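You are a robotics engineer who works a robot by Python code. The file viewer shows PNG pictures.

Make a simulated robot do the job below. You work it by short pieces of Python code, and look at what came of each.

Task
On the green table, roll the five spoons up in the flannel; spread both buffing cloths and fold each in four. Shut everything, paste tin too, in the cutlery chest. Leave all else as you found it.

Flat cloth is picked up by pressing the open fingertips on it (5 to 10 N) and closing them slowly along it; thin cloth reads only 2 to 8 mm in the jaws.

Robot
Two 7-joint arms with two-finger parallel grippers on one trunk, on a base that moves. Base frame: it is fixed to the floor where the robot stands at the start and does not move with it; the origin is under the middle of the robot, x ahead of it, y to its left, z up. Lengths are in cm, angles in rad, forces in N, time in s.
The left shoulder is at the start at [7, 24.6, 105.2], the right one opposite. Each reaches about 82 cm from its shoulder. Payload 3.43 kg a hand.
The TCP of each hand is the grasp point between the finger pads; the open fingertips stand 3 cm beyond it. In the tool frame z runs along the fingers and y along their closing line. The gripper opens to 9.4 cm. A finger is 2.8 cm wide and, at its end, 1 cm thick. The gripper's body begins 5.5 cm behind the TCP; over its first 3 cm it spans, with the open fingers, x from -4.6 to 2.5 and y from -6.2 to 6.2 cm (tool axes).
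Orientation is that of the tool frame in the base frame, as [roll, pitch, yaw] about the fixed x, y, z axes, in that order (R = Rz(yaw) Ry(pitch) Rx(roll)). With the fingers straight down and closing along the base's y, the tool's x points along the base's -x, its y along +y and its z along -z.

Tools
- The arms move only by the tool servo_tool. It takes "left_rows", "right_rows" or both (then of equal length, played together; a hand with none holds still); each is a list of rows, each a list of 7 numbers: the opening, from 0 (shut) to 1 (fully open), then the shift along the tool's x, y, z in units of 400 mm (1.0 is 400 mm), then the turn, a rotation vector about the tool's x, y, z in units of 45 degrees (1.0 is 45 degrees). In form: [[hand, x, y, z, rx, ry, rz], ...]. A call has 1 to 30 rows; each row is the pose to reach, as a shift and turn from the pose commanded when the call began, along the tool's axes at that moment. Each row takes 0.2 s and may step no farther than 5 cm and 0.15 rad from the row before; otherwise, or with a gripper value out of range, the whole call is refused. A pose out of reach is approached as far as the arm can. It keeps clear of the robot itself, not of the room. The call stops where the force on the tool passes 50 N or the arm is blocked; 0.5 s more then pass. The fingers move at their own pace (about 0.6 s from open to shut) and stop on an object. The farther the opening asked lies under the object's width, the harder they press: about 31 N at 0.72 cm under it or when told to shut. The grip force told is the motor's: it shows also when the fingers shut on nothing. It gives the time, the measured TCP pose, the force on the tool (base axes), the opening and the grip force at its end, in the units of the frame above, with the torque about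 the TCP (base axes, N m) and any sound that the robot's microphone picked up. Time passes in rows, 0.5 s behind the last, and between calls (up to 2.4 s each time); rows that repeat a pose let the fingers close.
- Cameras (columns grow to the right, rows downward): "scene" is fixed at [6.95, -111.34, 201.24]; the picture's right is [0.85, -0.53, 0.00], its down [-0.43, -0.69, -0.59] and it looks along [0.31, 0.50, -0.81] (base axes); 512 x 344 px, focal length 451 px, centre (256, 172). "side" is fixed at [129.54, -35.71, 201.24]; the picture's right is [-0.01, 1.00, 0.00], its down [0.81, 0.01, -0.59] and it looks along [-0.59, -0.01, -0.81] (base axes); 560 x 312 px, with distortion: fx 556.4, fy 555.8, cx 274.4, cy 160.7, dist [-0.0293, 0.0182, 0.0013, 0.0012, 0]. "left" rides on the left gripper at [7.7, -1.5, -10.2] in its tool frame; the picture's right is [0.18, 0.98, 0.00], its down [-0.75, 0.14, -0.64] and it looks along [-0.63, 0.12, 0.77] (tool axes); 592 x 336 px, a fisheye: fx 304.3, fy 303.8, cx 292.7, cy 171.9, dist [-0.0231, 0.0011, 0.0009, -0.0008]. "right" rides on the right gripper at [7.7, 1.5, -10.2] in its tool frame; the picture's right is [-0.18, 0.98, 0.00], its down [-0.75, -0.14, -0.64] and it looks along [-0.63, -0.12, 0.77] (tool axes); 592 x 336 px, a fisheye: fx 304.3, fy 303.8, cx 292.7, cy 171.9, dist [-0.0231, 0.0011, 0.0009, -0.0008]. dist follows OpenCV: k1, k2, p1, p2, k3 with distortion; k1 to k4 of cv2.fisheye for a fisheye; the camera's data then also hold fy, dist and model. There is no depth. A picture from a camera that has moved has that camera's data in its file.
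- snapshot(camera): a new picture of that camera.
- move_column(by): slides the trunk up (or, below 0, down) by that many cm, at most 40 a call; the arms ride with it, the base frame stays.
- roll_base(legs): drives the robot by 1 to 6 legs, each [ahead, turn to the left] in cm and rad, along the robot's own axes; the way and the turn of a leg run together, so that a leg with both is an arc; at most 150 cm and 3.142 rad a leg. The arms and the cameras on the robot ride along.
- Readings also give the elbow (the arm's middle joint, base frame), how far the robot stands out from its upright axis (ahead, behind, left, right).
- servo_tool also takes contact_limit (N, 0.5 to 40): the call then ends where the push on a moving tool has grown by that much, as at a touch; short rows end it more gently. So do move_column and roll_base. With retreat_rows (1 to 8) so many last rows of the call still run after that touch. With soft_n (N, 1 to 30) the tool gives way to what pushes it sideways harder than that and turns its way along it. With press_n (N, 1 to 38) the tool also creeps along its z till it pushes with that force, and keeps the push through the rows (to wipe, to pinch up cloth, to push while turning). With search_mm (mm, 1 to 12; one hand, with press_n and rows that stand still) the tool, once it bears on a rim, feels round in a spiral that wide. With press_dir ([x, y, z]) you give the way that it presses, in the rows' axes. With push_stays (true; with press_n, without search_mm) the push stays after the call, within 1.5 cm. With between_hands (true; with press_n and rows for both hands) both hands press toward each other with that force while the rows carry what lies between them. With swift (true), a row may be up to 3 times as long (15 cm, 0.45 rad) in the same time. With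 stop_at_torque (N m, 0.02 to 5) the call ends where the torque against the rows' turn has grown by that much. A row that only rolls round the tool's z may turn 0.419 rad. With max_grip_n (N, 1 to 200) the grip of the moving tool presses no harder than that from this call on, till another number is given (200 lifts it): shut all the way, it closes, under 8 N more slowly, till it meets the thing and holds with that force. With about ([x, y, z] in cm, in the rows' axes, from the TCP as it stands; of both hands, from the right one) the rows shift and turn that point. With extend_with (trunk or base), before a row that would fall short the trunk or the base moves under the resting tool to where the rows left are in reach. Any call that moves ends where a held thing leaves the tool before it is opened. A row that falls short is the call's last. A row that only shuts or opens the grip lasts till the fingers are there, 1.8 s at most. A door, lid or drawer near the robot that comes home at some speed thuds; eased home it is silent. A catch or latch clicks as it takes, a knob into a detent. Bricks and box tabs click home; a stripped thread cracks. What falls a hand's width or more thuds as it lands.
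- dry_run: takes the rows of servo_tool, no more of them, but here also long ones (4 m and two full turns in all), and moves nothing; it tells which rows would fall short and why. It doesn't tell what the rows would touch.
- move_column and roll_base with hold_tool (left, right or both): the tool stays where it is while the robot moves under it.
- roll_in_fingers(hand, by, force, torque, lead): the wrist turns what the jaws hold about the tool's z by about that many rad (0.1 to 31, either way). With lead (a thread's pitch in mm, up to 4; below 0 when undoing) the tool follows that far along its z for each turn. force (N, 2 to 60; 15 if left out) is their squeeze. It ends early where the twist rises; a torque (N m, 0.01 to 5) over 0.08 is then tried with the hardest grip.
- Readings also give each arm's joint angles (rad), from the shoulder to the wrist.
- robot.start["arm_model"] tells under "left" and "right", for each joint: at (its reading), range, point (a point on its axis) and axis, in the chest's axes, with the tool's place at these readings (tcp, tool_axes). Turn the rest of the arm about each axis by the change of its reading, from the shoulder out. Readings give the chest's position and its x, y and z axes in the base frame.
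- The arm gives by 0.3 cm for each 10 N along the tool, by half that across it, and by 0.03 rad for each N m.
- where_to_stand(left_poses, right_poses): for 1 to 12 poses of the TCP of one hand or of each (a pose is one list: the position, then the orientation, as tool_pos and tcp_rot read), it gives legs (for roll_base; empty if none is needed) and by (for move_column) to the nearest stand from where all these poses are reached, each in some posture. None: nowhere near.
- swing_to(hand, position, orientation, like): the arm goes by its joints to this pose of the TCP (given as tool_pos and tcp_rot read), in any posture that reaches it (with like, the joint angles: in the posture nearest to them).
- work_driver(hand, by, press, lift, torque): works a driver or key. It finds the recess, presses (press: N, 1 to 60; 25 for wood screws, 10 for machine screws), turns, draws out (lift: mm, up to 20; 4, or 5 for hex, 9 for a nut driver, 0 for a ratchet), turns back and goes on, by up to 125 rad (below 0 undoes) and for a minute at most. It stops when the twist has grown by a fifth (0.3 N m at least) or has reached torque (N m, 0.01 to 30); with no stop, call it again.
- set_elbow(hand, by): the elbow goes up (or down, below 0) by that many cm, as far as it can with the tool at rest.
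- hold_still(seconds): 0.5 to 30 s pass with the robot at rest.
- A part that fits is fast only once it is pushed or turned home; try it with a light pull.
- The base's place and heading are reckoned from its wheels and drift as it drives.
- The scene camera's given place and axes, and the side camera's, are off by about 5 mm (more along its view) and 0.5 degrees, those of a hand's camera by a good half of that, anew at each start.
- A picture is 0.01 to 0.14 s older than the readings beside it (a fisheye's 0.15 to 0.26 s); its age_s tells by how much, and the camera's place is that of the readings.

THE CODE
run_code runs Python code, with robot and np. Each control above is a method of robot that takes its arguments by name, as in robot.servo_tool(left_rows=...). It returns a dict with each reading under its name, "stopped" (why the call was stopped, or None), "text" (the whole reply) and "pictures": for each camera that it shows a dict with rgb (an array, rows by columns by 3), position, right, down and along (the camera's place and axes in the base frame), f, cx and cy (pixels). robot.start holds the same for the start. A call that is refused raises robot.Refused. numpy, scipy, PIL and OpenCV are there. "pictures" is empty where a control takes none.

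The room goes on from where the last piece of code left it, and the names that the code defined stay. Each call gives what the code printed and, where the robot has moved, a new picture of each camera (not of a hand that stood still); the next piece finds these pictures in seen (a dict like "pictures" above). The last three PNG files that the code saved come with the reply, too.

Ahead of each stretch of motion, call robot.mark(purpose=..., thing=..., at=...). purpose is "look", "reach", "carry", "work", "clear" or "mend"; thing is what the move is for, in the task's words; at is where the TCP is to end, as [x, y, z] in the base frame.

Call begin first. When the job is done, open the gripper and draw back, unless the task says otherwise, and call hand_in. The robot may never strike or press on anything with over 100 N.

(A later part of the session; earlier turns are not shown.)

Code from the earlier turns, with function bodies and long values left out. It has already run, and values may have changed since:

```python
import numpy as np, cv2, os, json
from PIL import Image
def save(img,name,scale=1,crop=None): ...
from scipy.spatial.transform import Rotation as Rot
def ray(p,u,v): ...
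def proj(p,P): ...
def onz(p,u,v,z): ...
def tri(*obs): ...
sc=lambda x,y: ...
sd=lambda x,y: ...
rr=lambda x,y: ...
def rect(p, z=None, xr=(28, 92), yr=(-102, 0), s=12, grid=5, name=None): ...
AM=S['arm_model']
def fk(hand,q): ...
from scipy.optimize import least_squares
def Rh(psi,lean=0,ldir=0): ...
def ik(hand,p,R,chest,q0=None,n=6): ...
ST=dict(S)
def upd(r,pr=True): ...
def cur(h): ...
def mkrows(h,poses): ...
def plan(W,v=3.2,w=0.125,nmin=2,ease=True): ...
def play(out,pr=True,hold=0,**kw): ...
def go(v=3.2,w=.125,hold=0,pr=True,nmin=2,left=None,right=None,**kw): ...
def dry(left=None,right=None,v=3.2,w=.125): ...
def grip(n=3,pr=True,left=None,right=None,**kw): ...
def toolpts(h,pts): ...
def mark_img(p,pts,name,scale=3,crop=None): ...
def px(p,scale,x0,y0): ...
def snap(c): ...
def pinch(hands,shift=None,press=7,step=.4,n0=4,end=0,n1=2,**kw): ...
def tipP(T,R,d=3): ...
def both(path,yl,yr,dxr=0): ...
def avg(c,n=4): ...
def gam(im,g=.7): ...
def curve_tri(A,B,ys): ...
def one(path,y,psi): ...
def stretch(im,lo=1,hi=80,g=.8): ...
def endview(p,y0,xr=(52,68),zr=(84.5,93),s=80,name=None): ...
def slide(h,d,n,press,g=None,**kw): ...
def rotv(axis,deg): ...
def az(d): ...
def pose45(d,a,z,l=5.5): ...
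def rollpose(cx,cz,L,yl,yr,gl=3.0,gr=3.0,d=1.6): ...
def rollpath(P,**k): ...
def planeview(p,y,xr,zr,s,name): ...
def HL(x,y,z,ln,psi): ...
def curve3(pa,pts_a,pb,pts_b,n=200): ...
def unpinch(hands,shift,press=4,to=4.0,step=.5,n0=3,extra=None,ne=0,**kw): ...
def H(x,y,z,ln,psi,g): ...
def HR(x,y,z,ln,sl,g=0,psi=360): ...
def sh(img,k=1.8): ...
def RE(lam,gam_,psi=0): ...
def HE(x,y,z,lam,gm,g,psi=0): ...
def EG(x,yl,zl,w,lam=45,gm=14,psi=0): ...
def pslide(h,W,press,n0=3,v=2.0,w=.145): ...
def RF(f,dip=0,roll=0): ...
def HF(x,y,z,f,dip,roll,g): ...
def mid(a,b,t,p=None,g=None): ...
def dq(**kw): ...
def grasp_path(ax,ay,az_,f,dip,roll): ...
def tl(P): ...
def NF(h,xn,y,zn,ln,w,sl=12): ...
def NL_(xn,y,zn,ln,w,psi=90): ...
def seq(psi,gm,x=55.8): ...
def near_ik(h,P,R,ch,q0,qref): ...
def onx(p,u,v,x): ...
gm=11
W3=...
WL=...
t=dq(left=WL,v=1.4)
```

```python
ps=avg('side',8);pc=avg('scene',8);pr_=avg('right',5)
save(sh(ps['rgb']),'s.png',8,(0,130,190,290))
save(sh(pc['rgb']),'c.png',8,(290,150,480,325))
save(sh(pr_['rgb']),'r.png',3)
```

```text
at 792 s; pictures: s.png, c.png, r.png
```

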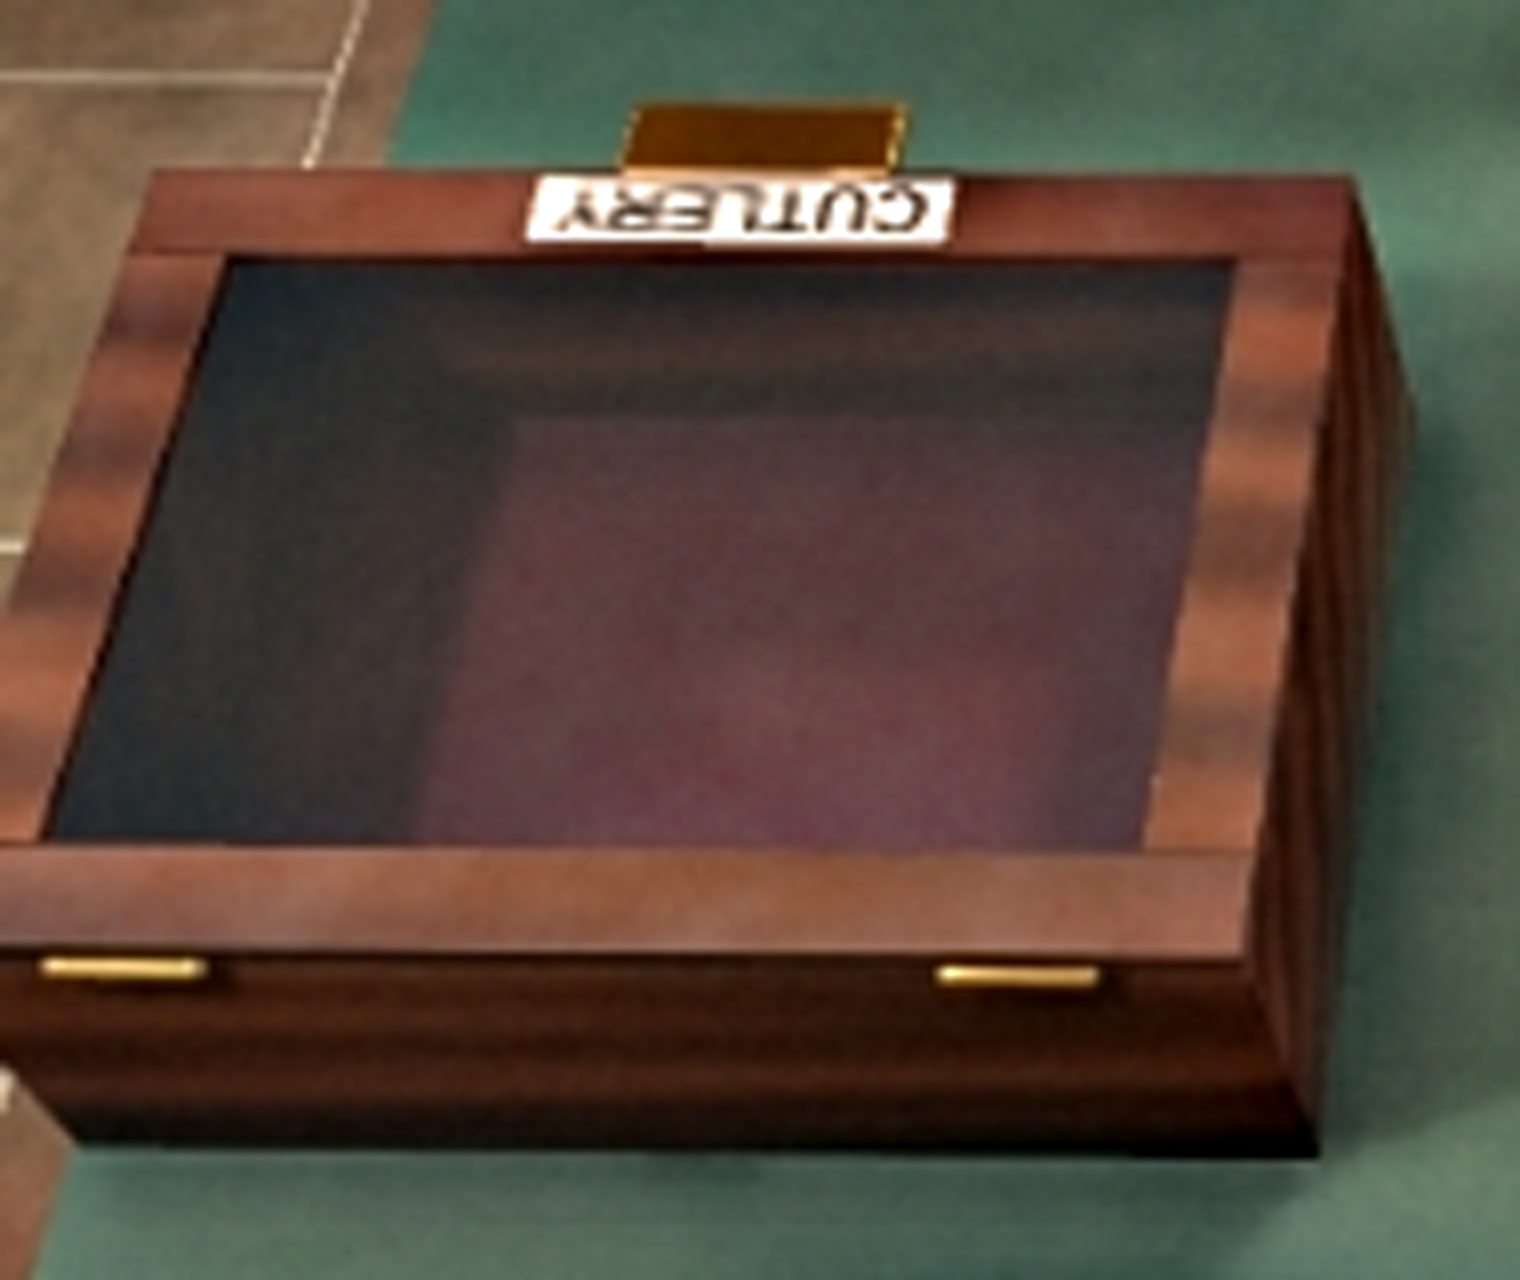

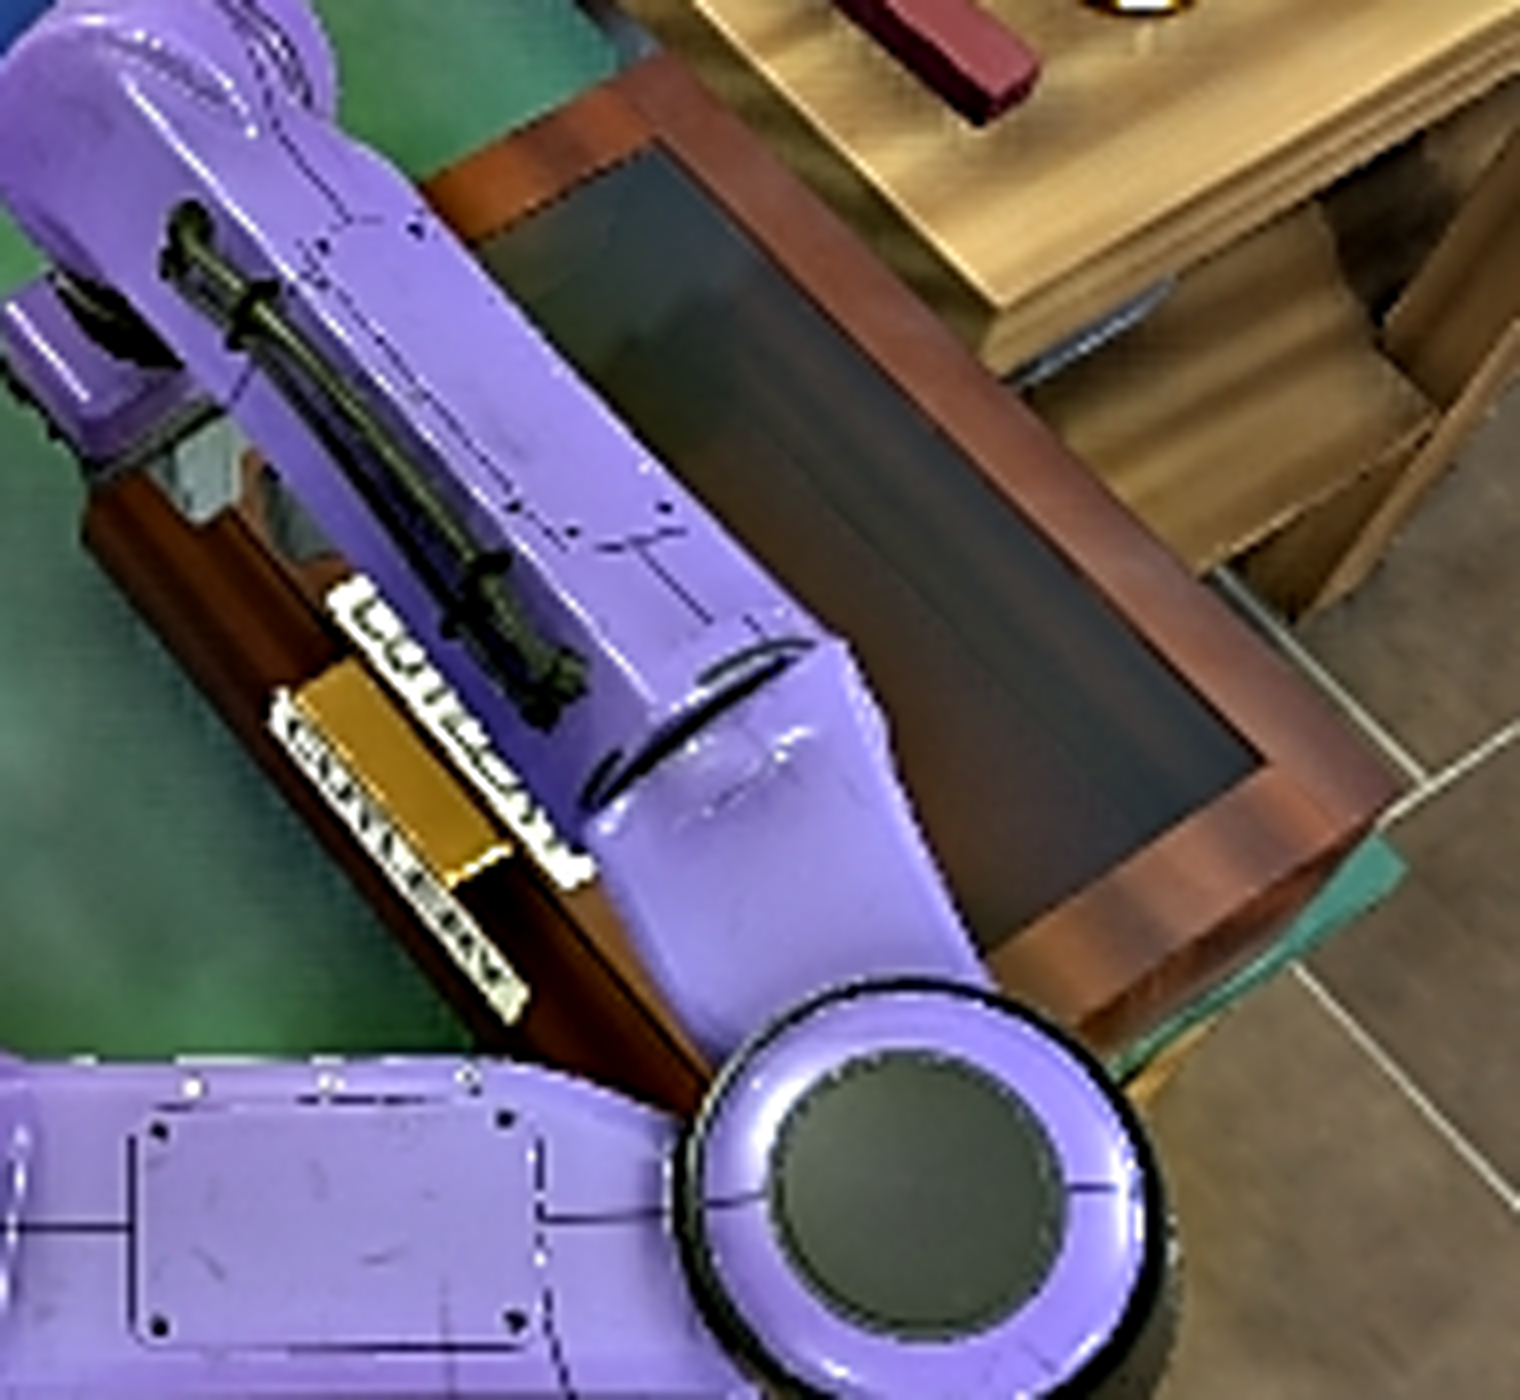

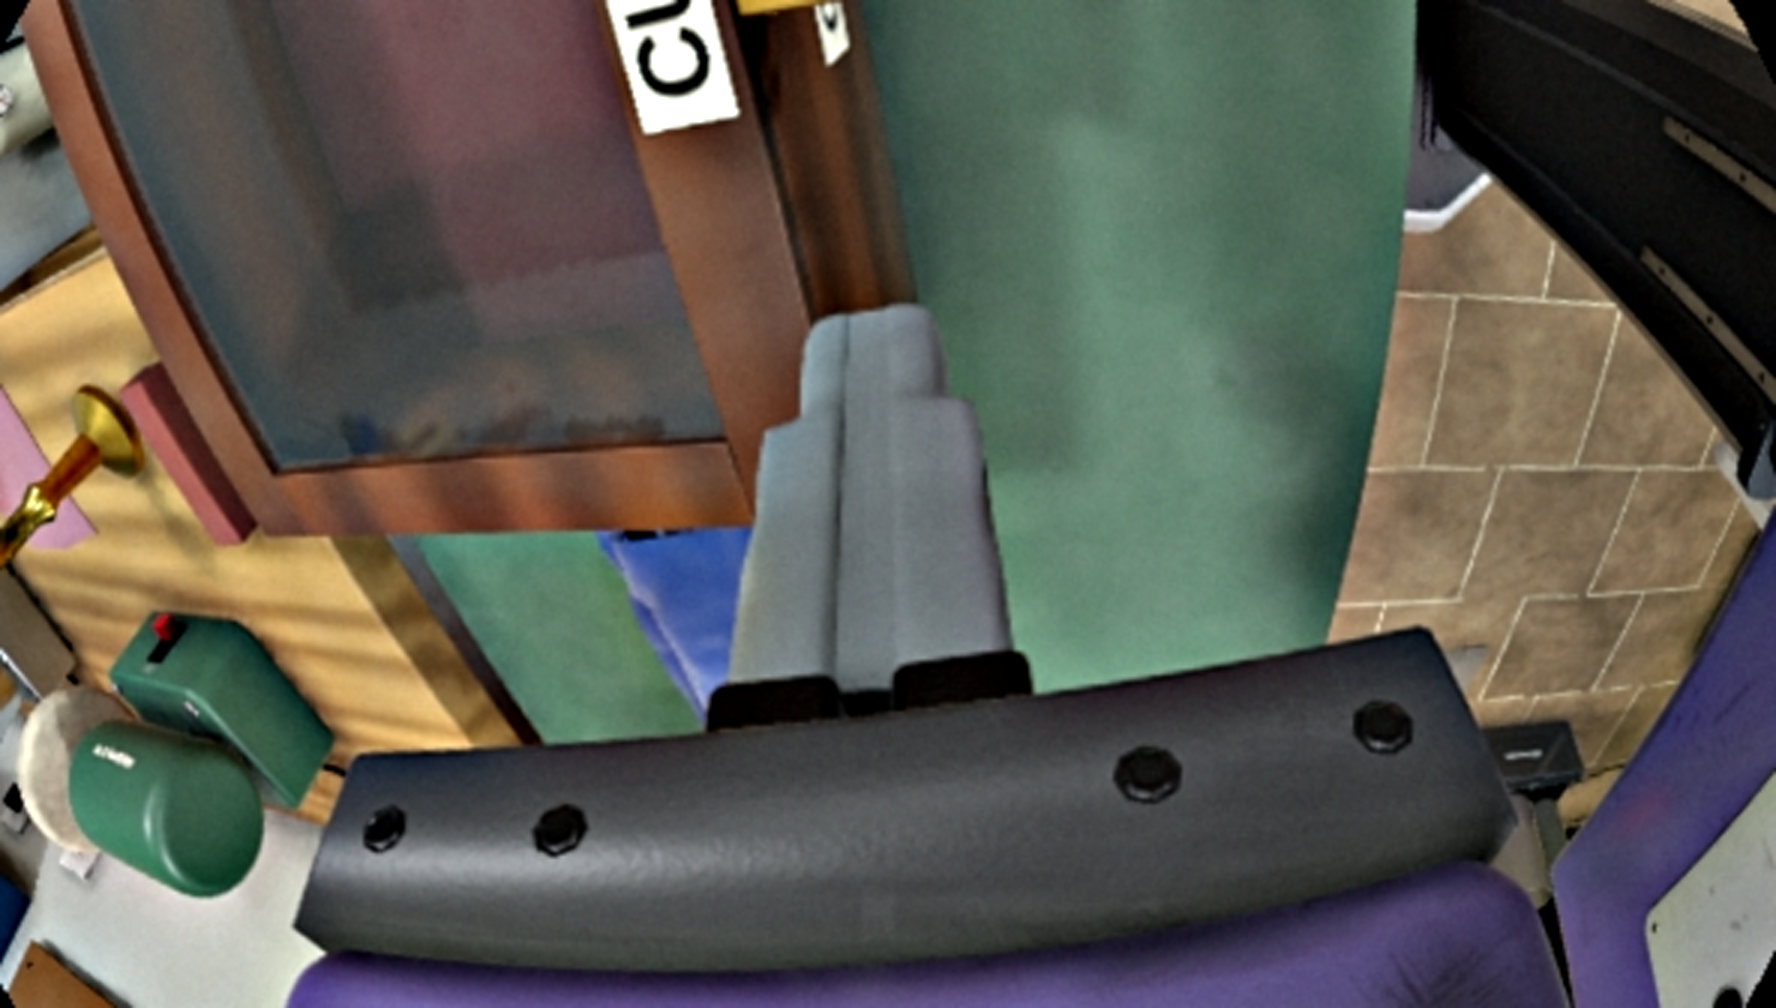

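```python
S_=lambda u,v:(ps,u/8-.44,130+v/8-.44);C_=lambda u,v:(pc,290+u/8-.44,150+v/8-.44);R_=lambda u,v:(pr_,u/3-.33,v/3-.33)
print('back-left top',tri(S_(1243,955),C_(672,52)),tri(S_(1243,955),R_(258,533)))
print('glass BL',tri(S_(1142,852),C_(657,143)),tri(S_(1142,852),R_(275,470)))
print('glass FL',tri(S_(1238,262),R_(728,440)))
print('label',tri(S_(957,180),R_(738,117)),tri(S_(957,180),C_(325,597)),tri(S_(948,243),R_(645,135)))
print('tab FL',tri(S_(908,104),C_(290,692)),'FR',tri(S_(637,104),C_(450,878)))
for n,uv in(('bot BL',(1318,1157)),('bot BR',(77,1143)),('bot FL',(1416,420))): print(n,onz(*S_(*uv),86.07).round(2))
for z in(98.0,98.5): print(z,[onz(*S_(*uv),z).round(2) for uv in((1353,178),(156,172),(1243,955),(908,104),(637,104))])
xb=onz(*S_(1318,1157),86.07)[0]
print('top z from back face',onx(*S_(1243,955),xb),'hinge',onx(*S_(1020,975),xb),onx(*S_(1020,975),xb+.2))
print('floor corner',[onz(*S_(520,420),z).round(2) for z in(86.6,87.1,87.6)])
print('tab in right cam',[onz(*R_(742,14),z).round(2) for z in(98,98.5)],[onz(*R_(u,v),98.5).round(2) for u,v in((765,130),(808,310))])
```

```text
back-left top (array([ 77.95, -61.11,  98.51]), [0.19, 0.19]) (array([ 78.31, -61.2 ,  99.07]), [0.43, 0.43])
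glass BL (array([ 74.92, -64.06,  98.45]), [0.05, 0.05]) (array([ 75.12, -64.14,  98.72]), [0.21, 0.21])
glass FL (array([ 56.25, -64.11,  98.81]), [0.03, 0.03])
label (array([ 53.59, -72.55,  99.04]), [0.0, 0.0]) (array([ 53.54, -72.64,  98.92]), [0.06, 0.06]) (array([ 55.8 , -72.49,  98.96]), [0.06, 0.06])
tab FL (array([ 50.6 , -74.69,  98.66]), [0.07, 0.07]) FR (array([ 50.84, -82.53,  98.87]), [0.02, 0.02])
bot BL [ 77.79 -61.04  86.07]
bot BR [ 77.98 -96.07  86.07]
bot FL [ 53.08 -61.2   86.07]
98.0 [array([ 52.59, -61.39,  98.  ]), array([ 52.84, -96.53,  98.  ]), array([ 77.59, -61.08,  98.  ]), array([ 50.05, -74.88,  98.  ]), array([ 50.16, -82.92,  98.  ])]
98.5 [array([ 52.97, -61.27,  98.5 ]), array([ 53.21, -96.23,  98.5 ]), array([ 77.84, -60.96,  98.5 ]), array([ 50.44, -74.69,  98.5 ]), array([ 50.54, -82.69,  98.5 ])]
top z from back face [ 77.7876874  -60.98307246  98.39362493] hinge [ 77.7876874  -67.02861208  97.06175697] [ 77.9876874  -66.90757937  97.46436021]
floor corner [array([ 53.84, -89.03,  86.6 ]), array([ 54.17, -88.8 ,  87.1 ]), array([ 54.5 , -88.57,  87.6 ])]
tab in right cam [array([ 53.34, -74.62,  98.  ]), array([ 53.16, -74.68,  98.5 ])] [array([ 53.28, -72.03,  98.5 ]), array([ 53.33, -67.52,  98.5 ])]
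at 792 s; pictures: none, as the robot has not moved
```

```python
print(ST['right_joint angles'],ST['left_joint angles'],ST['chest position'],ST['right_elbow'],ST['left_elbow'])
print(np.array(AM['right']['range']))
ps=avg('side');pc=avg('scene');pr_=avg('right')
save(ps['rgb'],'a.png',2);save(pc['rgb'],'b.png',2);save(pr_['rgb'],'c.png',2)
```

```text
[2.049, 0.763, 1.442, 2.32, -0.794, -1.794, 0.51] [1.721, 1.538, 1.323, 2.189, -1.065, -1.801, 1.223] [14.59, -59.36, 116.98] [41.7, -102.2, 127.2] [26.0, -6.0, 116.8]
[[-1.15192  2.96706]
 [-0.40143  2.56563]
 [-2.56563  2.56563]
 [ 0.03491  2.51327]
 [-2.86234  2.86234]
 [-2.86234  2.86234]
 [-3.00197  3.00197]]
at 792 s; pictures: a.png, b.png, c.png
```

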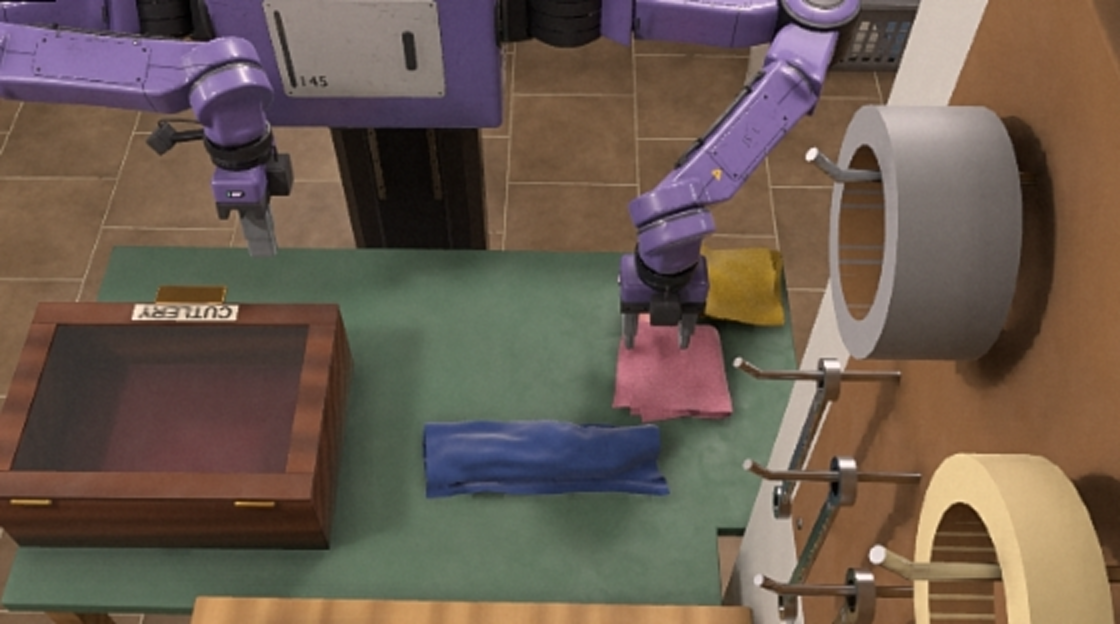

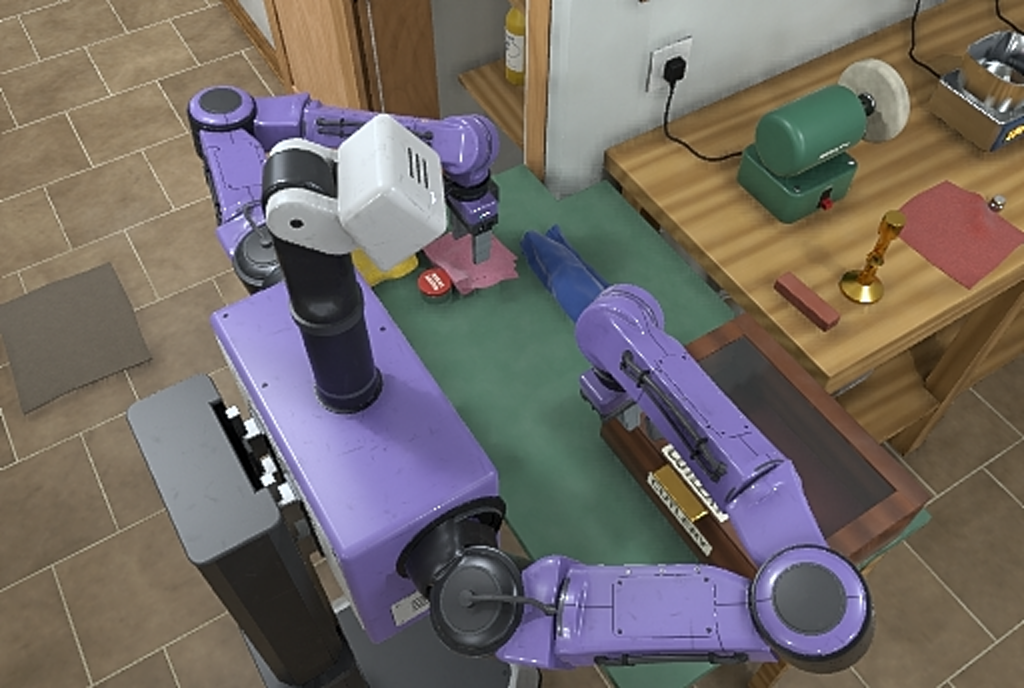

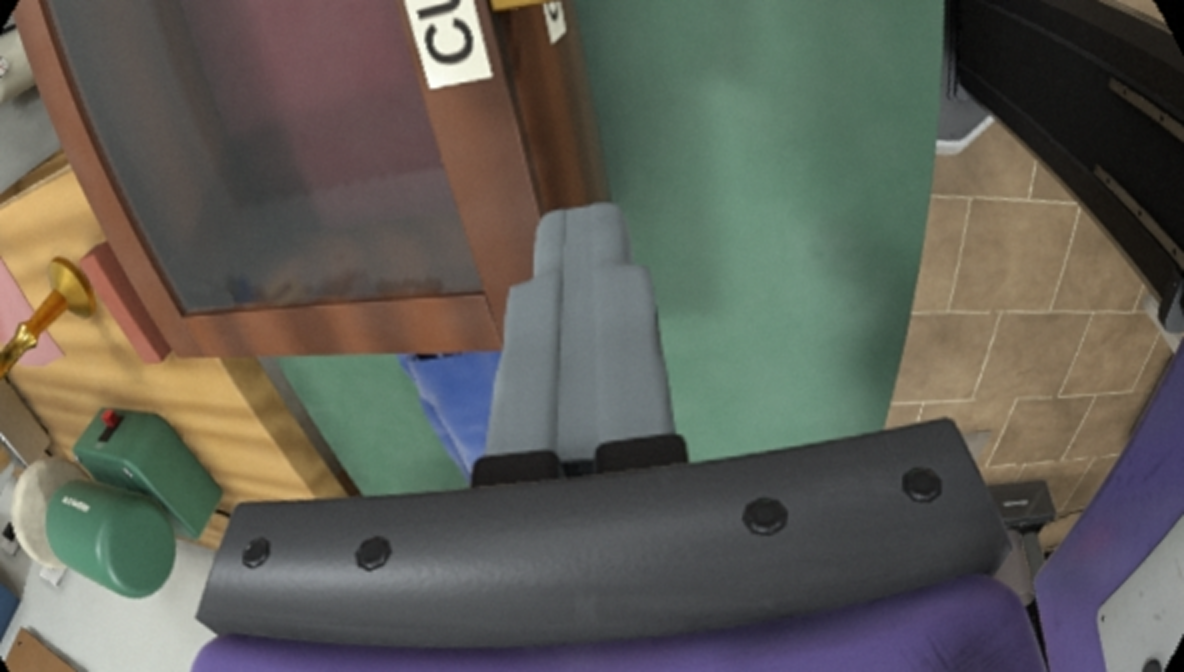

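```python
HG=np.array([78.0,0,97.4]); ZU=98.25; XT=50.6
def Ry(a): return Rot.from_rotvec([0,np.radians(a),0]).as_matrix()
def Rz(a): return Rot.from_rotvec([0,0,np.radians(a)]).as_matrix()
def LID(th,al,az,d,g=2.0,y=-77.8,back=0,dn=0):
    R=Ry(al)@Rz(az)@Rh(270,-90,0);n=Ry(al)@np.array([0,0,1.])
    C=HG+Ry(th)@(np.array([XT+d,y,ZU])-HG)
    T=C+n*(g/2-dn)+1.4*R[:,0]-back*R[:,2]
    return (tipP(T,R),R,g)
ch=np.array(ST['chest position']);q=np.array(ST['right_joint angles'])
a,B,pts,_=fk('right',q);print('shoulder',(pts[1]+ch).round(1),'wrist',(pts[5]+ch).round(1),(a+ch).round(1))
A0=LID(0,0,-48,2.2,3.0,back=4.2,dn=1.1)
c0=(*cur('right'),0)
path=[mid(c0,A0,.35,[49,-70.5,102.8],1.5),mid(c0,A0,.75,[48.3,-73,99.6],3),A0,LID(0,0,-48,2.2,2.0,dn=.6),LID(5,0,-48,2.2),LID(20,8,-48,2.1),LID(40,20,-42,2.0),LID(60,33,-28,1.9),LID(80,46,-12,1.8),LID(95,55,-3,1.7),LID(110,62,0,1.7)]
qq=q.copy()
for P,R,g in path:
    qq=near_ik('right',P,R,ch,qq,qq);a,B,pts,_=fk('right',qq)
    print((P+3*R[:,2]).round(1),'err',np.linalg.norm(a+ch-P).round(2),'q',qq.round(2),'sw',np.linalg.norm(pts[5]-pts[1]).round(1),'el',(pts[3]+ch).round(0))
print(dq(right=path[:4]))
print(dq(right=path))
```

```text
shoulder [ 21.6 -84.  117. ] wrist [ 46.6 -68.6 125.7] [ 49.9 -68.7 107. ]
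[ 49.  -70.5 102.8] err 0.0 q [ 2.33  0.45  1.23  2.52 -0.98 -1.89  1.23] sw 25.0 el [ 42. -94. 135.]
[ 48.3 -73.   99.6] err 0.0 q [ 2.56 -0.36  1.02  2.41 -0.82 -1.91  1.98] sw 28.2 el [ 37. -71. 138.]
[ 48.9 -75.6  98.6] err 0.0 q [ 2.58 -0.78  0.86  2.22 -0.59 -1.93  2.21] sw 33.3 el [ 33. -62. 132.]
[ 51.8 -78.7  98.6] err 0.0 q [ 2.53 -0.74  0.71  2.26 -0.75 -1.85  2.18] sw 32.3 el [ 35. -63. 132.]
[ 51.9 -78.7 101.4] err 0.0 q [ 2.61 -0.64  0.77  2.31 -0.74 -1.89  2.15] sw 30.9 el [ 35. -65. 135.]
[ 53.6 -78.7 108. ] err 0.0 q [ 2.75 -0.29  0.83  2.39 -0.79 -1.97  1.86] sw 28.6 el [ 34. -74. 141.]
[ 58.6 -78.8 115.6] err 0.0 q [ 2.8   0.19  0.85  2.36 -0.97 -2.04  1.32] sw 29.6 el [ 33. -87. 143.]
[ 66.  -79.  121.1] err 0.0 q [ 2.67  0.58  0.97  2.15 -1.18 -1.9   0.63] sw 35.2 el [ 35. -98. 139.]
[ 74.9 -79.2 123.7] err 0.0 q [ 2.44  0.67  1.14  1.72 -1.15 -1.65 -0.01] sw 45.3 el [  38. -100.  135.]
[ 81.9 -79.2 123.6] err 0.0 q [ 2.24  0.54  1.26  1.26 -0.99 -1.62 -0.39] sw 54.0 el [ 43. -97. 133.]
[ 88.5 -79.2 121.7] err 0.0 q [ 2.04  0.21  1.35  0.55 -0.86 -1.73 -0.71] sw 61.7 el [ 48. -87. 129.]
right hand would fall short: row 6, 10, 11, 12, 13, 14, 15 (row 6: joint 4 at its end (1 is at the shoulder); short by 0.5 cm and 0.052 rad; another posture of the arm reaches the last pose; with extend_with the robot looks for a place from which the rows are in reach)
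right hand would fall short: row 6, 9, 10, 11, 12, 13 (row 6: joint 4 at its end (1 is at the shoulder); short by 1.4 cm and 0.175 rad; another posture of the arm reaches the last pose; with extend_with the robot looks for a place from which the rows are in reach)
at 792 s; pictures: scene, side
```

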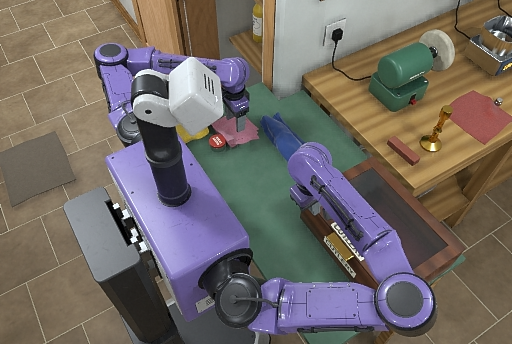

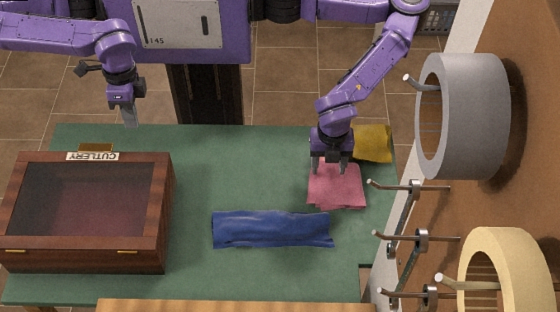

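```python
rg=np.array(AM['right']['range'])
def sols(h,P,R,ch,n=25,seed=0):
    rg=np.array(AM[h]['range']);rs=np.random.RandomState(seed);out=[]
    for i in range(n):
        q0=rs.uniform(rg[:,0]+.1,rg[:,1]-.1)
        def f(x):
            a,B,pts,_=fk(h,x);return np.r_[a-(P-ch),20*Rot.from_matrix(B@R.T).as_rotvec(),.01*(x-q0)]
        r=least_squares(f,q0,bounds=(rg[:,0]+.06,rg[:,1]-.06),max_nfev=50)
        if np.linalg.norm(r.fun[:6])<.05:
            pts=fk(h,r.x)[2];out.append((r.x,pts[3]+ch))
    return out
import time;t0=time.time()
for az,dz in[(-48,0),(-35,0),(-48,8)]:
    P,R,g=LID(0,0,az,2.2);c=ch+[0,0,dz]
    S=sols('right',P,R,c,16);print('az',az,'dz',dz,len(S),round(time.time()-t0,1))
    for x,e in sorted(S,key=lambda s:s[1][2]): print('   ',x.round(2),e.round(0))
print(ST['stands out'],ST['trunk travel left (down, up)'])
```

```text
az -48 dz 0 9 1.8
    [-0.03  0.32  2.12  2.27  2.53 -2.46  0.52] [ 22. -91.  89.]
    [ 0.03  0.35  2.08  2.27  2.66 -2.59  0.62] [ 24. -92.  89.]
    [ 0.04  0.36  2.08  2.27  2.68 -2.6   0.63] [ 24. -92.  89.]
    [ 2.11 -0.27  0.71  2.27  0.24  2.8  -2.75] [ 46. -74. 129.]
    [ 2.16 -0.33  0.7   2.27  0.45  2.62 -2.59] [ 45. -73. 130.]
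    [ 2.17 -0.33  0.7   2.27  0.47  2.59 -2.57] [ 45. -73. 130.]
    [ 2.18 -0.34  0.69  2.27  0.5   2.57 -2.55] [ 45. -72. 130.]
    [ 2.18 -0.34  0.69  2.27 -0.56 -2.57  2.68] [ 45. -72. 130.]
    [ 2.18 -0.34  0.69  2.27 -0.56 -2.57  2.68] [ 45. -72. 130.]
az -35 dz 0 8 3.1
    [ 0.    0.56  2.04  2.42  2.6  -2.34  0.52] [ 23. -97.  91.]
    [ 0.07  0.58  1.99  2.42  2.71 -2.44  0.61] [ 25. -98.  91.]
    [ 0.13  0.6   1.95  2.42  2.8  -2.53  0.68] [ 26. -98.  92.]
    [ 2.13 -0.27  0.66  2.42  0.04  2.8  -2.7 ] [ 46. -74. 130.]
    [ 2.18 -0.33  0.66  2.42  0.25  2.61 -2.52] [ 45. -73. 130.]
    [ 2.18 -0.34  0.66  2.42  0.27  2.6  -2.5 ] [ 45. -73. 130.]
    [ 2.18 -0.34  0.66  2.42  0.27  2.6  -2.5 ] [ 45. -73. 130.]
    [ 2.18 -0.34  0.66  2.42 -0.75 -2.59  2.76] [ 45. -73. 130.]
az -48 dz 8 3 4.1
    [-0.09  0.35  2.12  2.08  2.57 -2.45  0.78] [ 21. -92.  97.]
    [-0.03  0.38  2.08  2.08  2.7  -2.56  0.87] [ 22. -92.  97.]
    [-0.02  0.39  2.07  2.08  2.72 -2.58  0.88] [ 22. -93.  97.]
[45.0, 27.0, 60.0, 49.0] [-75.2, 8.8]
at 792 s; pictures: none, as the robot has not moved
```

```python
def LID(th,al,az,d,g=2.0,y=-79.5,back=0,dn=0,cam=90,dip=0):
    R0=Ry(al)@Rz(az)@Ry(dip);R=R0@Rh(cam,-90,0);n=R0@np.array([0,0,1.]);side=R0@np.array([0,1.,0])*(1 if az>=0 else -1)
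    C=HG+Ry(th)@(np.array([XT+d,y,ZU])-HG)
    T=C+n*(g/2-dn)+1.4*side-back*R[:,2]
    return (tipP(T,R),R,g)
def bik(h,P,R,ch,q0,wq=.05):
    rg=np.array(AM[h]['range'])
    def f(x):
        a,B,pts,_=fk(h,x);return np.r_[a-(P-ch),20*Rot.from_matrix(B@R.T).as_rotvec(),wq*(x-q0)]
    r=least_squares(f,np.clip(q0,rg[:,0]+.061,rg[:,1]-.061),bounds=(rg[:,0]+.06,rg[:,1]-.06),max_nfev=60)
    return r.x,np.linalg.norm(r.fun[:6])
def trace(h,path,q=None,ch=None,sub=3):
    q=np.array(ST[h+'_joint angles']) if q is None else q;ch=np.array(ST['chest position']) if ch is None else ch
    prev=(*cur(h),0)
    for w in path:
        em=0
        for k in range(1,sub+1):
            P,R,g=mid(prev,w,k/sub);q,e=bik(h,P,R,ch,q);em=max(em,e)
        prev=w;pts=fk(h,q)[2]
        print((P+3*R[:,2]).round(1),'err',round(em,2),'q',q.round(2),'sw',np.linalg.norm(pts[5]-pts[1]).round(1),'el',(pts[3]+ch).round(0))
    return q
for cam in(90,270):
    print('cam',cam)
    A0=LID(0,0,65,2.2,3.0,back=4.2,dn=1.1,cam=cam)
    path=[mid(c0,A0,.4,[50.5,-77,104],1.5),mid(c0,A0,.8,[49.3,-82.5,100.5],3),A0]+[LID(*a,cam=cam) for a in[(0,0,65,2.2),(20,15,65,2.1),(40,30,58,2.0),(60,42,40,1.9),(80,50,20,1.8),(95,56,5,1.7),(110,62,0,1.7)]]
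    trace('right',path);print(dq(right=path[:4]));print(dq(right=path))
```

```text
cam 90
[ 50.5 -77.  104. ] err 0.0 q [ 1.87  1.49  1.42  2.3  -0.53 -1.46  0.24] sw 31.1 el [  27. -113.  118.]
[ 49.3 -82.5 100.5] err 0.0 q [ 1.75  1.94  1.06  2.25 -0.11 -1.17 -0.09] sw 32.5 el [  14. -112.  114.]
[ 49.8 -82.7  98.6] err 0.0 q [ 1.79  2.05  0.77  2.26  0.13 -1.   -0.25] sw 32.3 el [  11. -111.  112.]
[ 51.5 -78.9  99.2] err 0.0 q [ 1.88  1.94  0.68  2.31  0.15 -0.82 -0.35] sw 31.0 el [  14. -112.  112.]
[ 53.5 -78.9 108.1] err 0.0 q [ 1.71  1.94  1.21  2.41 -0.04 -0.76  0.4 ] sw 28.1 el [  14. -112.  115.]
[ 58.6 -78.8 115.8] err 0.0 q [ 1.65  1.76  1.66  2.33 -0.38 -0.74  1.29] sw 30.4 el [  19. -113.  117.]
[ 66.  -78.4 121.3] err 0.0 q [ 1.82  1.39  1.79  2.1  -0.91 -1.07  2.29] sw 36.5 el [  29. -112.  120.]
[ 74.8 -78.2 123.8] err 0.0 q [ 2.01  0.95  1.66  1.69 -1.03 -1.48  2.68] sw 46.0 el [  39. -106.  125.]
[ 81.8 -78.1 123.6] err 0.0 q [ 2.06  0.6   1.55  1.25 -1.04 -1.7   2.73] sw 54.2 el [ 44. -98. 129.]
[ 88.5 -78.1 121.7] err 0.0 q [ 1.98  0.19  1.55  0.53 -1.02 -1.79  2.47] sw 61.8 el [ 48. -86. 129.]
every row is in reach
right hand would fall short: row 29, 30 (row 29: the arm is stretched; short by 3.8 cm and 4.119 rad; another posture of the arm reaches the last pose; with extend_with the robot looks for a place from which the rows are in reach)
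cam 270
[ 50.5 -77.  104. ] err 6.87 q [ 1.5   1.53  1.87  2.45 -1.01 -1.31 -0.71] sw 27.0 el [  26. -113.  118.]
[ 49.3 -82.5 100.5] err 7.02 q [ 2.21  2.51  0.74  2.45 -0.71 -1.13 -2.33] sw 27.0 el [   5. -103.  102.]
[ 49.8 -82.7  98.6] err 0.0 q [ 2.32  2.51  0.54  2.26 -0.42 -1.27 -2.76] sw 32.3 el [   7. -102.  100.]
[ 51.5 -78.9  99.2] err 0.0 q [ 2.41  2.47  0.42  2.31 -0.55 -1.12 -2.75] sw 31.0 el [   9. -103.   99.]
[ 53.5 -78.9 108.1] err 0.0 q [ 2.39  2.17  0.69  2.41 -0.52 -0.96 -2.24] sw 28.1 el [  13. -109.  105.]
[ 58.6 -78.8 115.8] err 0.0 q [ 2.42  1.81  0.95  2.33 -0.58 -0.85 -1.65] sw 30.4 el [  20. -113.  113.]
[ 66.  -78.4 121.3] err 0.0 q [ 2.52  1.37  1.04  2.1  -0.82 -0.94 -0.96] sw 36.5 el [  28. -112.  123.]
[ 74.8 -78.2 123.8] err 0.0 q [ 2.54  0.87  0.99  1.69 -0.81 -1.13 -0.67] sw 46.0 el [  35. -105.  133.]
[ 81.8 -78.1 123.6] err 0.0 q [ 2.42  0.5   0.95  1.25 -0.72 -1.35 -0.62] sw 54.2 el [ 40. -96. 136.]
[ 88.5 -78.1 121.7] err 0.0 q [ 2.13  0.15  1.01  0.53 -0.56 -1.63 -0.78] sw 61.8 el [ 47. -86. 131.]
right hand would fall short: row 3, 4, 5, 6, 7, 8, 9, 10, 11, 12, 13, 14, 15, 16, 17 (row 3: joint 4 at its end (1 is at the shoulder); short by 1.0 cm and 0.07 rad; another posture of the arm reaches the last pose; with extend_with the robot looks for a place from which the rows are in reach)
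right hand would fall short: row 3, 4, 5, 6, 7, 8, 9, 10, 11, 12, 13, 14, 15, 16, 17, 18, 19, 20 (row 3: joint 4 at its end (1 is at the shoulder); short by 0.9 cm and 0.07 rad; another posture of the arm reaches the last pose; with extend_with the robot looks for a place from which the rows are in reach)
at 792 s; pictures: scene, side
```

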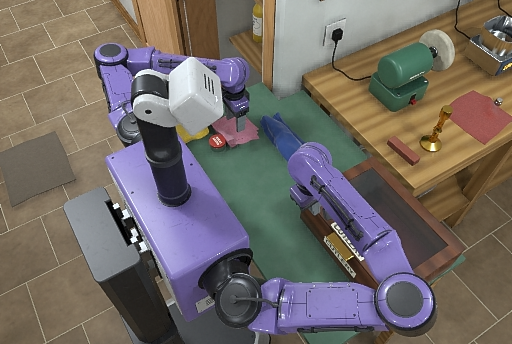

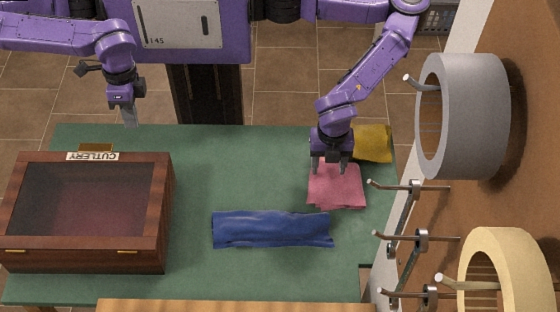

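```python
def boxpts(x,y,z,s=.7):
    ax=[np.linspace(a,b,max(2,int(abs(b-a)/s)+1)) for a,b in(x,y,z)];G=np.stack(np.meshgrid(*ax,indexing='ij'),-1)
    m=np.zeros(G.shape[:3],bool);m[[0,-1]]=1;m[:,[0,-1]]=1;m[:,:,[0,-1]]=1;return G[m]
def handpts(h,g):
    s=1 if h=='right' else -1
    return {'fing':np.vstack([boxpts((-1.4,1.4),(k*g/2,k*(g/2+1)),(0,3),.35) for k in(1,-1)]+[boxpts((-1.4,1.4),(k*g/2,k*(g/2+1.7)),(-5.5,0),.5) for k in(1,-1)]),
     'body':boxpts((-4.6,2.5),(-6.2,6.2),(-8.5,-5.5)),'rear':boxpts((-6.5,4),(-6.2,6.2),(-19,-8.5),1),'cam':boxpts((4,10.5),(s*1.5-2.5,s*1.5+2.5),(-13,-8))}
def sdbox(P,lo,hi):
    q=np.maximum(np.array(lo)-P,P-np.array(hi));return np.linalg.norm(np.maximum(q,0),axis=1)+np.minimum(q.max(1),0)
def clear(h,pose,th=0,solid=True):
    P,R,g=pose;o={}
    for k,X in handpts(h,g).items():
        W=X@R.T+P;L=(W-HG)@Ry(th)+HG
        walls=[sdbox(W,(53.2,-96.1,86),(77.9,-61.1,97.5))] if solid else [sdbox(W,*b) for b in WALLS]
        o[k]=(round(min(w.min() for w in walls),1),round(sdbox(L,(53.2,-96.1,97.5),(77.9,-61.1,98.7)).min(),1),round(sdbox(L,(XT,-82.6,ZU),(53.2,-74.7,ZT_)).min(),1))
    return o
ZT_=98.7
A0=LID(0,0,65,2.2,3.0,back=5.5,dn=1.25)
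path=[mid(c0,A0,.4,[50.0,-77,104],1.2),mid(c0,A0,.8,[48.8,-83,101],2.6),A0]
out=plan({'right':path},3.2,.14)['right'];print(len(out))
for P,R,g in out[::2]+[out[-1]]: print((P+3*R[:,2]).round(1),clear('right',(P,R,g*9.41)))
print(dq(right=path))
for a in[(0,0,65,2.2),(20,15,65,2.1),(40,30,58,2.0),(60,42,40,1.9),(80,50,20,1.8),(95,56,5,1.7),(110,62,0,1.7)]: print(a,clear('right',LID(*a),a[0]))
```

```text
19
[ 50.3 -69.7 104. ] {'fing': (np.float64(6.9), np.float64(5.7), np.float64(6.4)), 'body': (np.float64(15.3), np.float64(14.1), np.float64(13.9)), 'rear': (np.float64(18.2), np.float64(17.0), np.float64(16.7)), 'cam': (np.float64(17.6), np.float64(16.4), np.float64(16.0))}
[ 50.2 -72.1 104. ] {'fing': (np.float64(6.5), np.float64(5.4), np.float64(5.1)), 'body': (np.float64(14.3), np.float64(13.1), np.float64(13.1)), 'rear': (np.float64(16.9), np.float64(15.7), np.float64(15.7)), 'cam': (np.float64(15.8), np.float64(14.7), np.float64(14.2))}
[ 50.1 -74.4 104. ] {'fing': (np.float64(6.2), np.float64(5.1), np.float64(4.6)), 'body': (np.float64(12.4), np.float64(11.2), np.float64(11.4)), 'rear': (np.float64(14.7), np.float64(13.5), np.float64(13.7)), 'cam': (np.float64(14.2), np.float64(13.1), np.float64(13.1))}
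[ 50.  -76.4 104. ] {'fing': (np.float64(6.0), np.float64(4.9), np.float64(4.1)), 'body': (np.float64(10.3), np.float64(9.1), np.float64(9.6)), 'rear': (np.float64(12.1), np.float64(10.9), np.float64(12.3)), 'cam': (np.float64(13.1), np.float64(12.2), np.float64(12.6))}
[ 49.9 -78.3 103.8] {'fing': (np.float64(5.7), np.float64(4.7), np.float64(3.6)), 'body': (np.float64(7.9), np.float64(6.7), np.float64(9.0)), 'rear': (np.float64(9.3), np.float64(8.1), np.float64(12.0)), 'cam': (np.float64(12.4), np.float64(11.5), np.float64(12.3))}
[ 49.4 -80.4 103.1] {'fing': (np.float64(5.0), np.float64(4.0), np.float64(2.7)), 'body': (np.float64(5.4), np.float64(4.4), np.float64(9.1)), 'rear': (np.float64(6.9), np.float64(5.8), np.float64(12.1)), 'cam': (np.float64(11.3), np.float64(10.3), np.float64(12.4))}
[ 48.9 -82.1 102. ] {'fing': (np.float64(3.9), np.float64(3.0), np.float64(1.7)), 'body': (np.float64(3.4), np.float64(2.3), np.float64(9.5)), 'rear': (np.float64(4.6), np.float64(3.5), np.float64(12.5)), 'cam': (np.float64(10.6), np.float64(10.0), np.float64(13.0))}
[ 48.8 -83.1 100.8] {'fing': (np.float64(2.9), np.float64(2.5), np.float64(1.3)), 'body': (np.float64(0.7), np.float64(0.3), np.float64(9.8)), 'rear': (np.float64(1.6), np.float64(0.5), np.float64(12.8)), 'cam': (np.float64(10.9), np.float64(10.5), np.float64(13.4))}
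[ 49.  -83.7  99.4] {'fing': (np.float64(2.7), np.float64(2.7), np.float64(1.7)), 'body': (np.float64(2.3), np.float64(2.5), np.float64(10.1)), 'rear': (np.float64(1.9), np.float64(2.0), np.float64(13.1)), 'cam': (np.float64(11.7), np.float64(11.6), np.float64(13.6))}
[ 49.2 -83.9  98.5] {'fing': (np.float64(2.7), np.float64(2.8), np.float64(2.2)), 'body': (np.float64(3.4), np.float64(3.4), np.float64(10.3)), 'rear': (np.float64(3.1), np.float64(3.1), np.float64(13.3)), 'cam': (np.float64(12.3), np.float64(12.3), np.float64(13.6))}
[ 49.2 -83.9  98.5] {'fing': (np.float64(2.7), np.float64(2.8), np.float64(2.2)), 'body': (np.float64(3.4), np.float64(3.4), np.float64(10.3)), 'rear': (np.float64(3.1), np.float64(3.1), np.float64(13.3)), 'cam': (np.float64(12.3), np.float64(12.3), np.float64(13.6))}
every row is in reach
(0, 0, 65, 2.2) {'fing': (np.float64(0.4), np.float64(0.4), np.float64(0.0)), 'body': (np.float64(1.1), np.float64(1.1), np.float64(4.8)), 'rear': (np.float64(0.6), np.float64(0.6), np.float64(7.8)), 'cam': (np.float64(10.0), np.float64(9.9), np.float64(8.7))}
(20, 15, 65, 2.1) {'fing': (np.float64(8.0), np.float64(0.5), np.float64(0.0)), 'body': (np.float64(4.6), np.float64(1.1), np.float64(4.8)), 'rear': (np.float64(4.4), np.float64(0.7), np.float64(7.8)), 'cam': (np.float64(14.2), np.float64(10.0), np.float64(8.8))}
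(40, 30, 58, 2.0) {'fing': (np.float64(16.0), np.float64(0.5), np.float64(0.0)), 'body': (np.float64(13.3), np.float64(2.3), np.float64(4.8)), 'rear': (np.float64(13.3), np.float64(2.2), np.float64(7.8)), 'cam': (np.float64(22.3), np.float64(10.9), np.float64(9.1))}
(60, 42, 40, 1.9) {'fing': (np.float64(21.7), np.float64(0.4), np.float64(-0.0)), 'body': (np.float64(21.5), np.float64(4.9), np.float64(5.1)), 'rear': (np.float64(22.2), np.float64(6.0), np.float64(8.1)), 'cam': (np.float64(30.4), np.float64(12.4), np.float64(10.1))}
(80, 50, 20, 1.8) {'fing': (np.float64(24.6), np.float64(0.3), np.float64(0.0)), 'body': (np.float64(27.2), np.float64(7.2), np.float64(6.0)), 'rear': (np.float64(28.9), np.float64(9.4), np.float64(9.0)), 'cam': (np.float64(34.6), np.float64(12.5), np.float64(10.6))}
(95, 56, 5, 1.7) {'fing': (np.float64(25.0), np.float64(0.3), np.float64(0.0)), 'body': (np.float64(29.3), np.float64(8.4), np.float64(6.9)), 'rear': (np.float64(31.6), np.float64(11.2), np.float64(9.9)), 'cam': (np.float64(34.9), np.float64(11.7), np.float64(10.1))}
(110, 62, 0, 1.7) {'fing': (np.float64(24.9), np.float64(0.2), np.float64(0.0)), 'body': (np.float64(28.8), np.float64(8.6), np.float64(7.4)), 'rear': (np.float64(31.5), np.float64(11.5), np.float64(10.4)), 'cam': (np.float64(33.8), np.float64(11.1), np.float64(9.9))}
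at 792 s; pictures: scene, side
```

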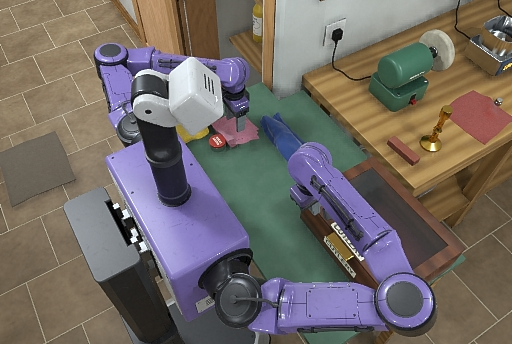

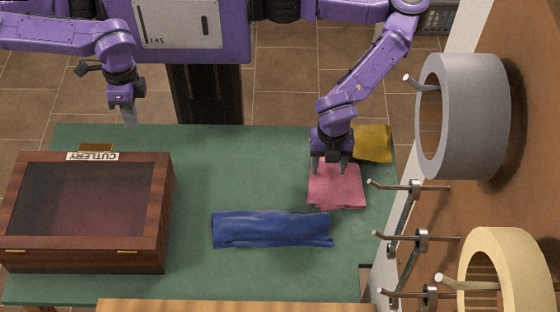

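```python
A0=LID(0,0,60,2.2,3.0,back=5.0,dn=1.25)
path=[mid(c0,A0,.4,[49.6,-77,104.6],1.2),mid(c0,A0,.82,[47.8,-83.2,102.6],2.6),A0]
out=plan({'right':path},3.2,.14)['right']
mc=[min(min(v) for v in clear('right',(P,R,g*9.41)).values()) for P,R,g in out];print(np.round(mc,1))
t=dq(right=path);print(t)
if min(mc)>1.5 and 'every row is in reach' in t:
    robot.mark(purpose='reach',thing='lid of the cutlery chest',at=[float(x) for x in LID(0,0,60,2.2)[0]])
    go(right=path,w=.14)
    pr_=avg('right');save(pr_['rgb'],'a.png',2);ps=avg('side');save(ps['rgb'],'b.png',4,(0,60,220,240))
```

```text
[5.8 5.7 5.2 4.9 4.8 4.7 4.7 4.6 4.6 4.5 4.3 4.2 4.  3.7 3.  2.4 1.9 1.6
 1.5 1.7]
every row is in reach
at 792 s; pictures: scene, side
```

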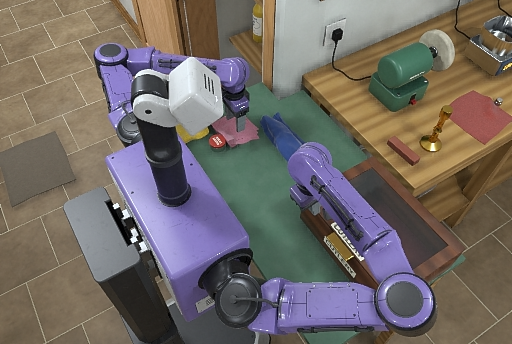

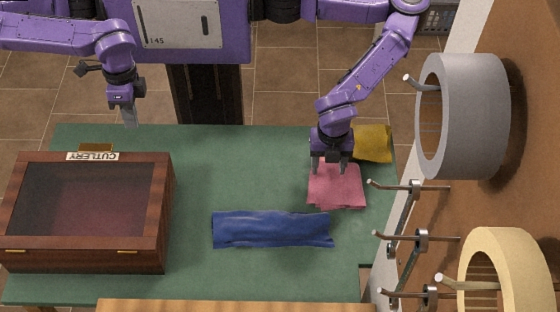

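```python
robot.mark(purpose='reach',thing='lid of the cutlery chest',at=[float(x) for x in LID(0,0,60,2.2)[0]])
go(right=path,w=.14)
pr_=avg('right');save(pr_['rgb'],'a.png',2);ps=avg('side');save(ps['rgb'],'b.png',4,(0,60,220,240))
print(A0[0].round(2),ST['chest position'])
```

```text
t 796.9 stopped: None
  left [54.12, -24.1, 94.96] [3.136, 0.0, 3.14] F [-0.2, -0.2, 0.4] w 5.36 g 0.1 q [ 1.72  1.54  1.32  2.19 -1.07 -1.79  1.22] el [26.0, -6.0, 117.1]
  right [47.57, -85.7, 98.48] [1.574, -0.002, 2.616] F [1.5, 2.2, 0.1] w 2.99 g 0.0 q [ 1.81  2.14  0.73  2.31  0.06 -0.93 -0.26] el [8.1, -109.41, 111.8]
[ 47.59 -85.73  98.5 ] [14.59, -59.38, 117.23]
at 797 s; pictures: scene, right, side, a.png, b.png
```

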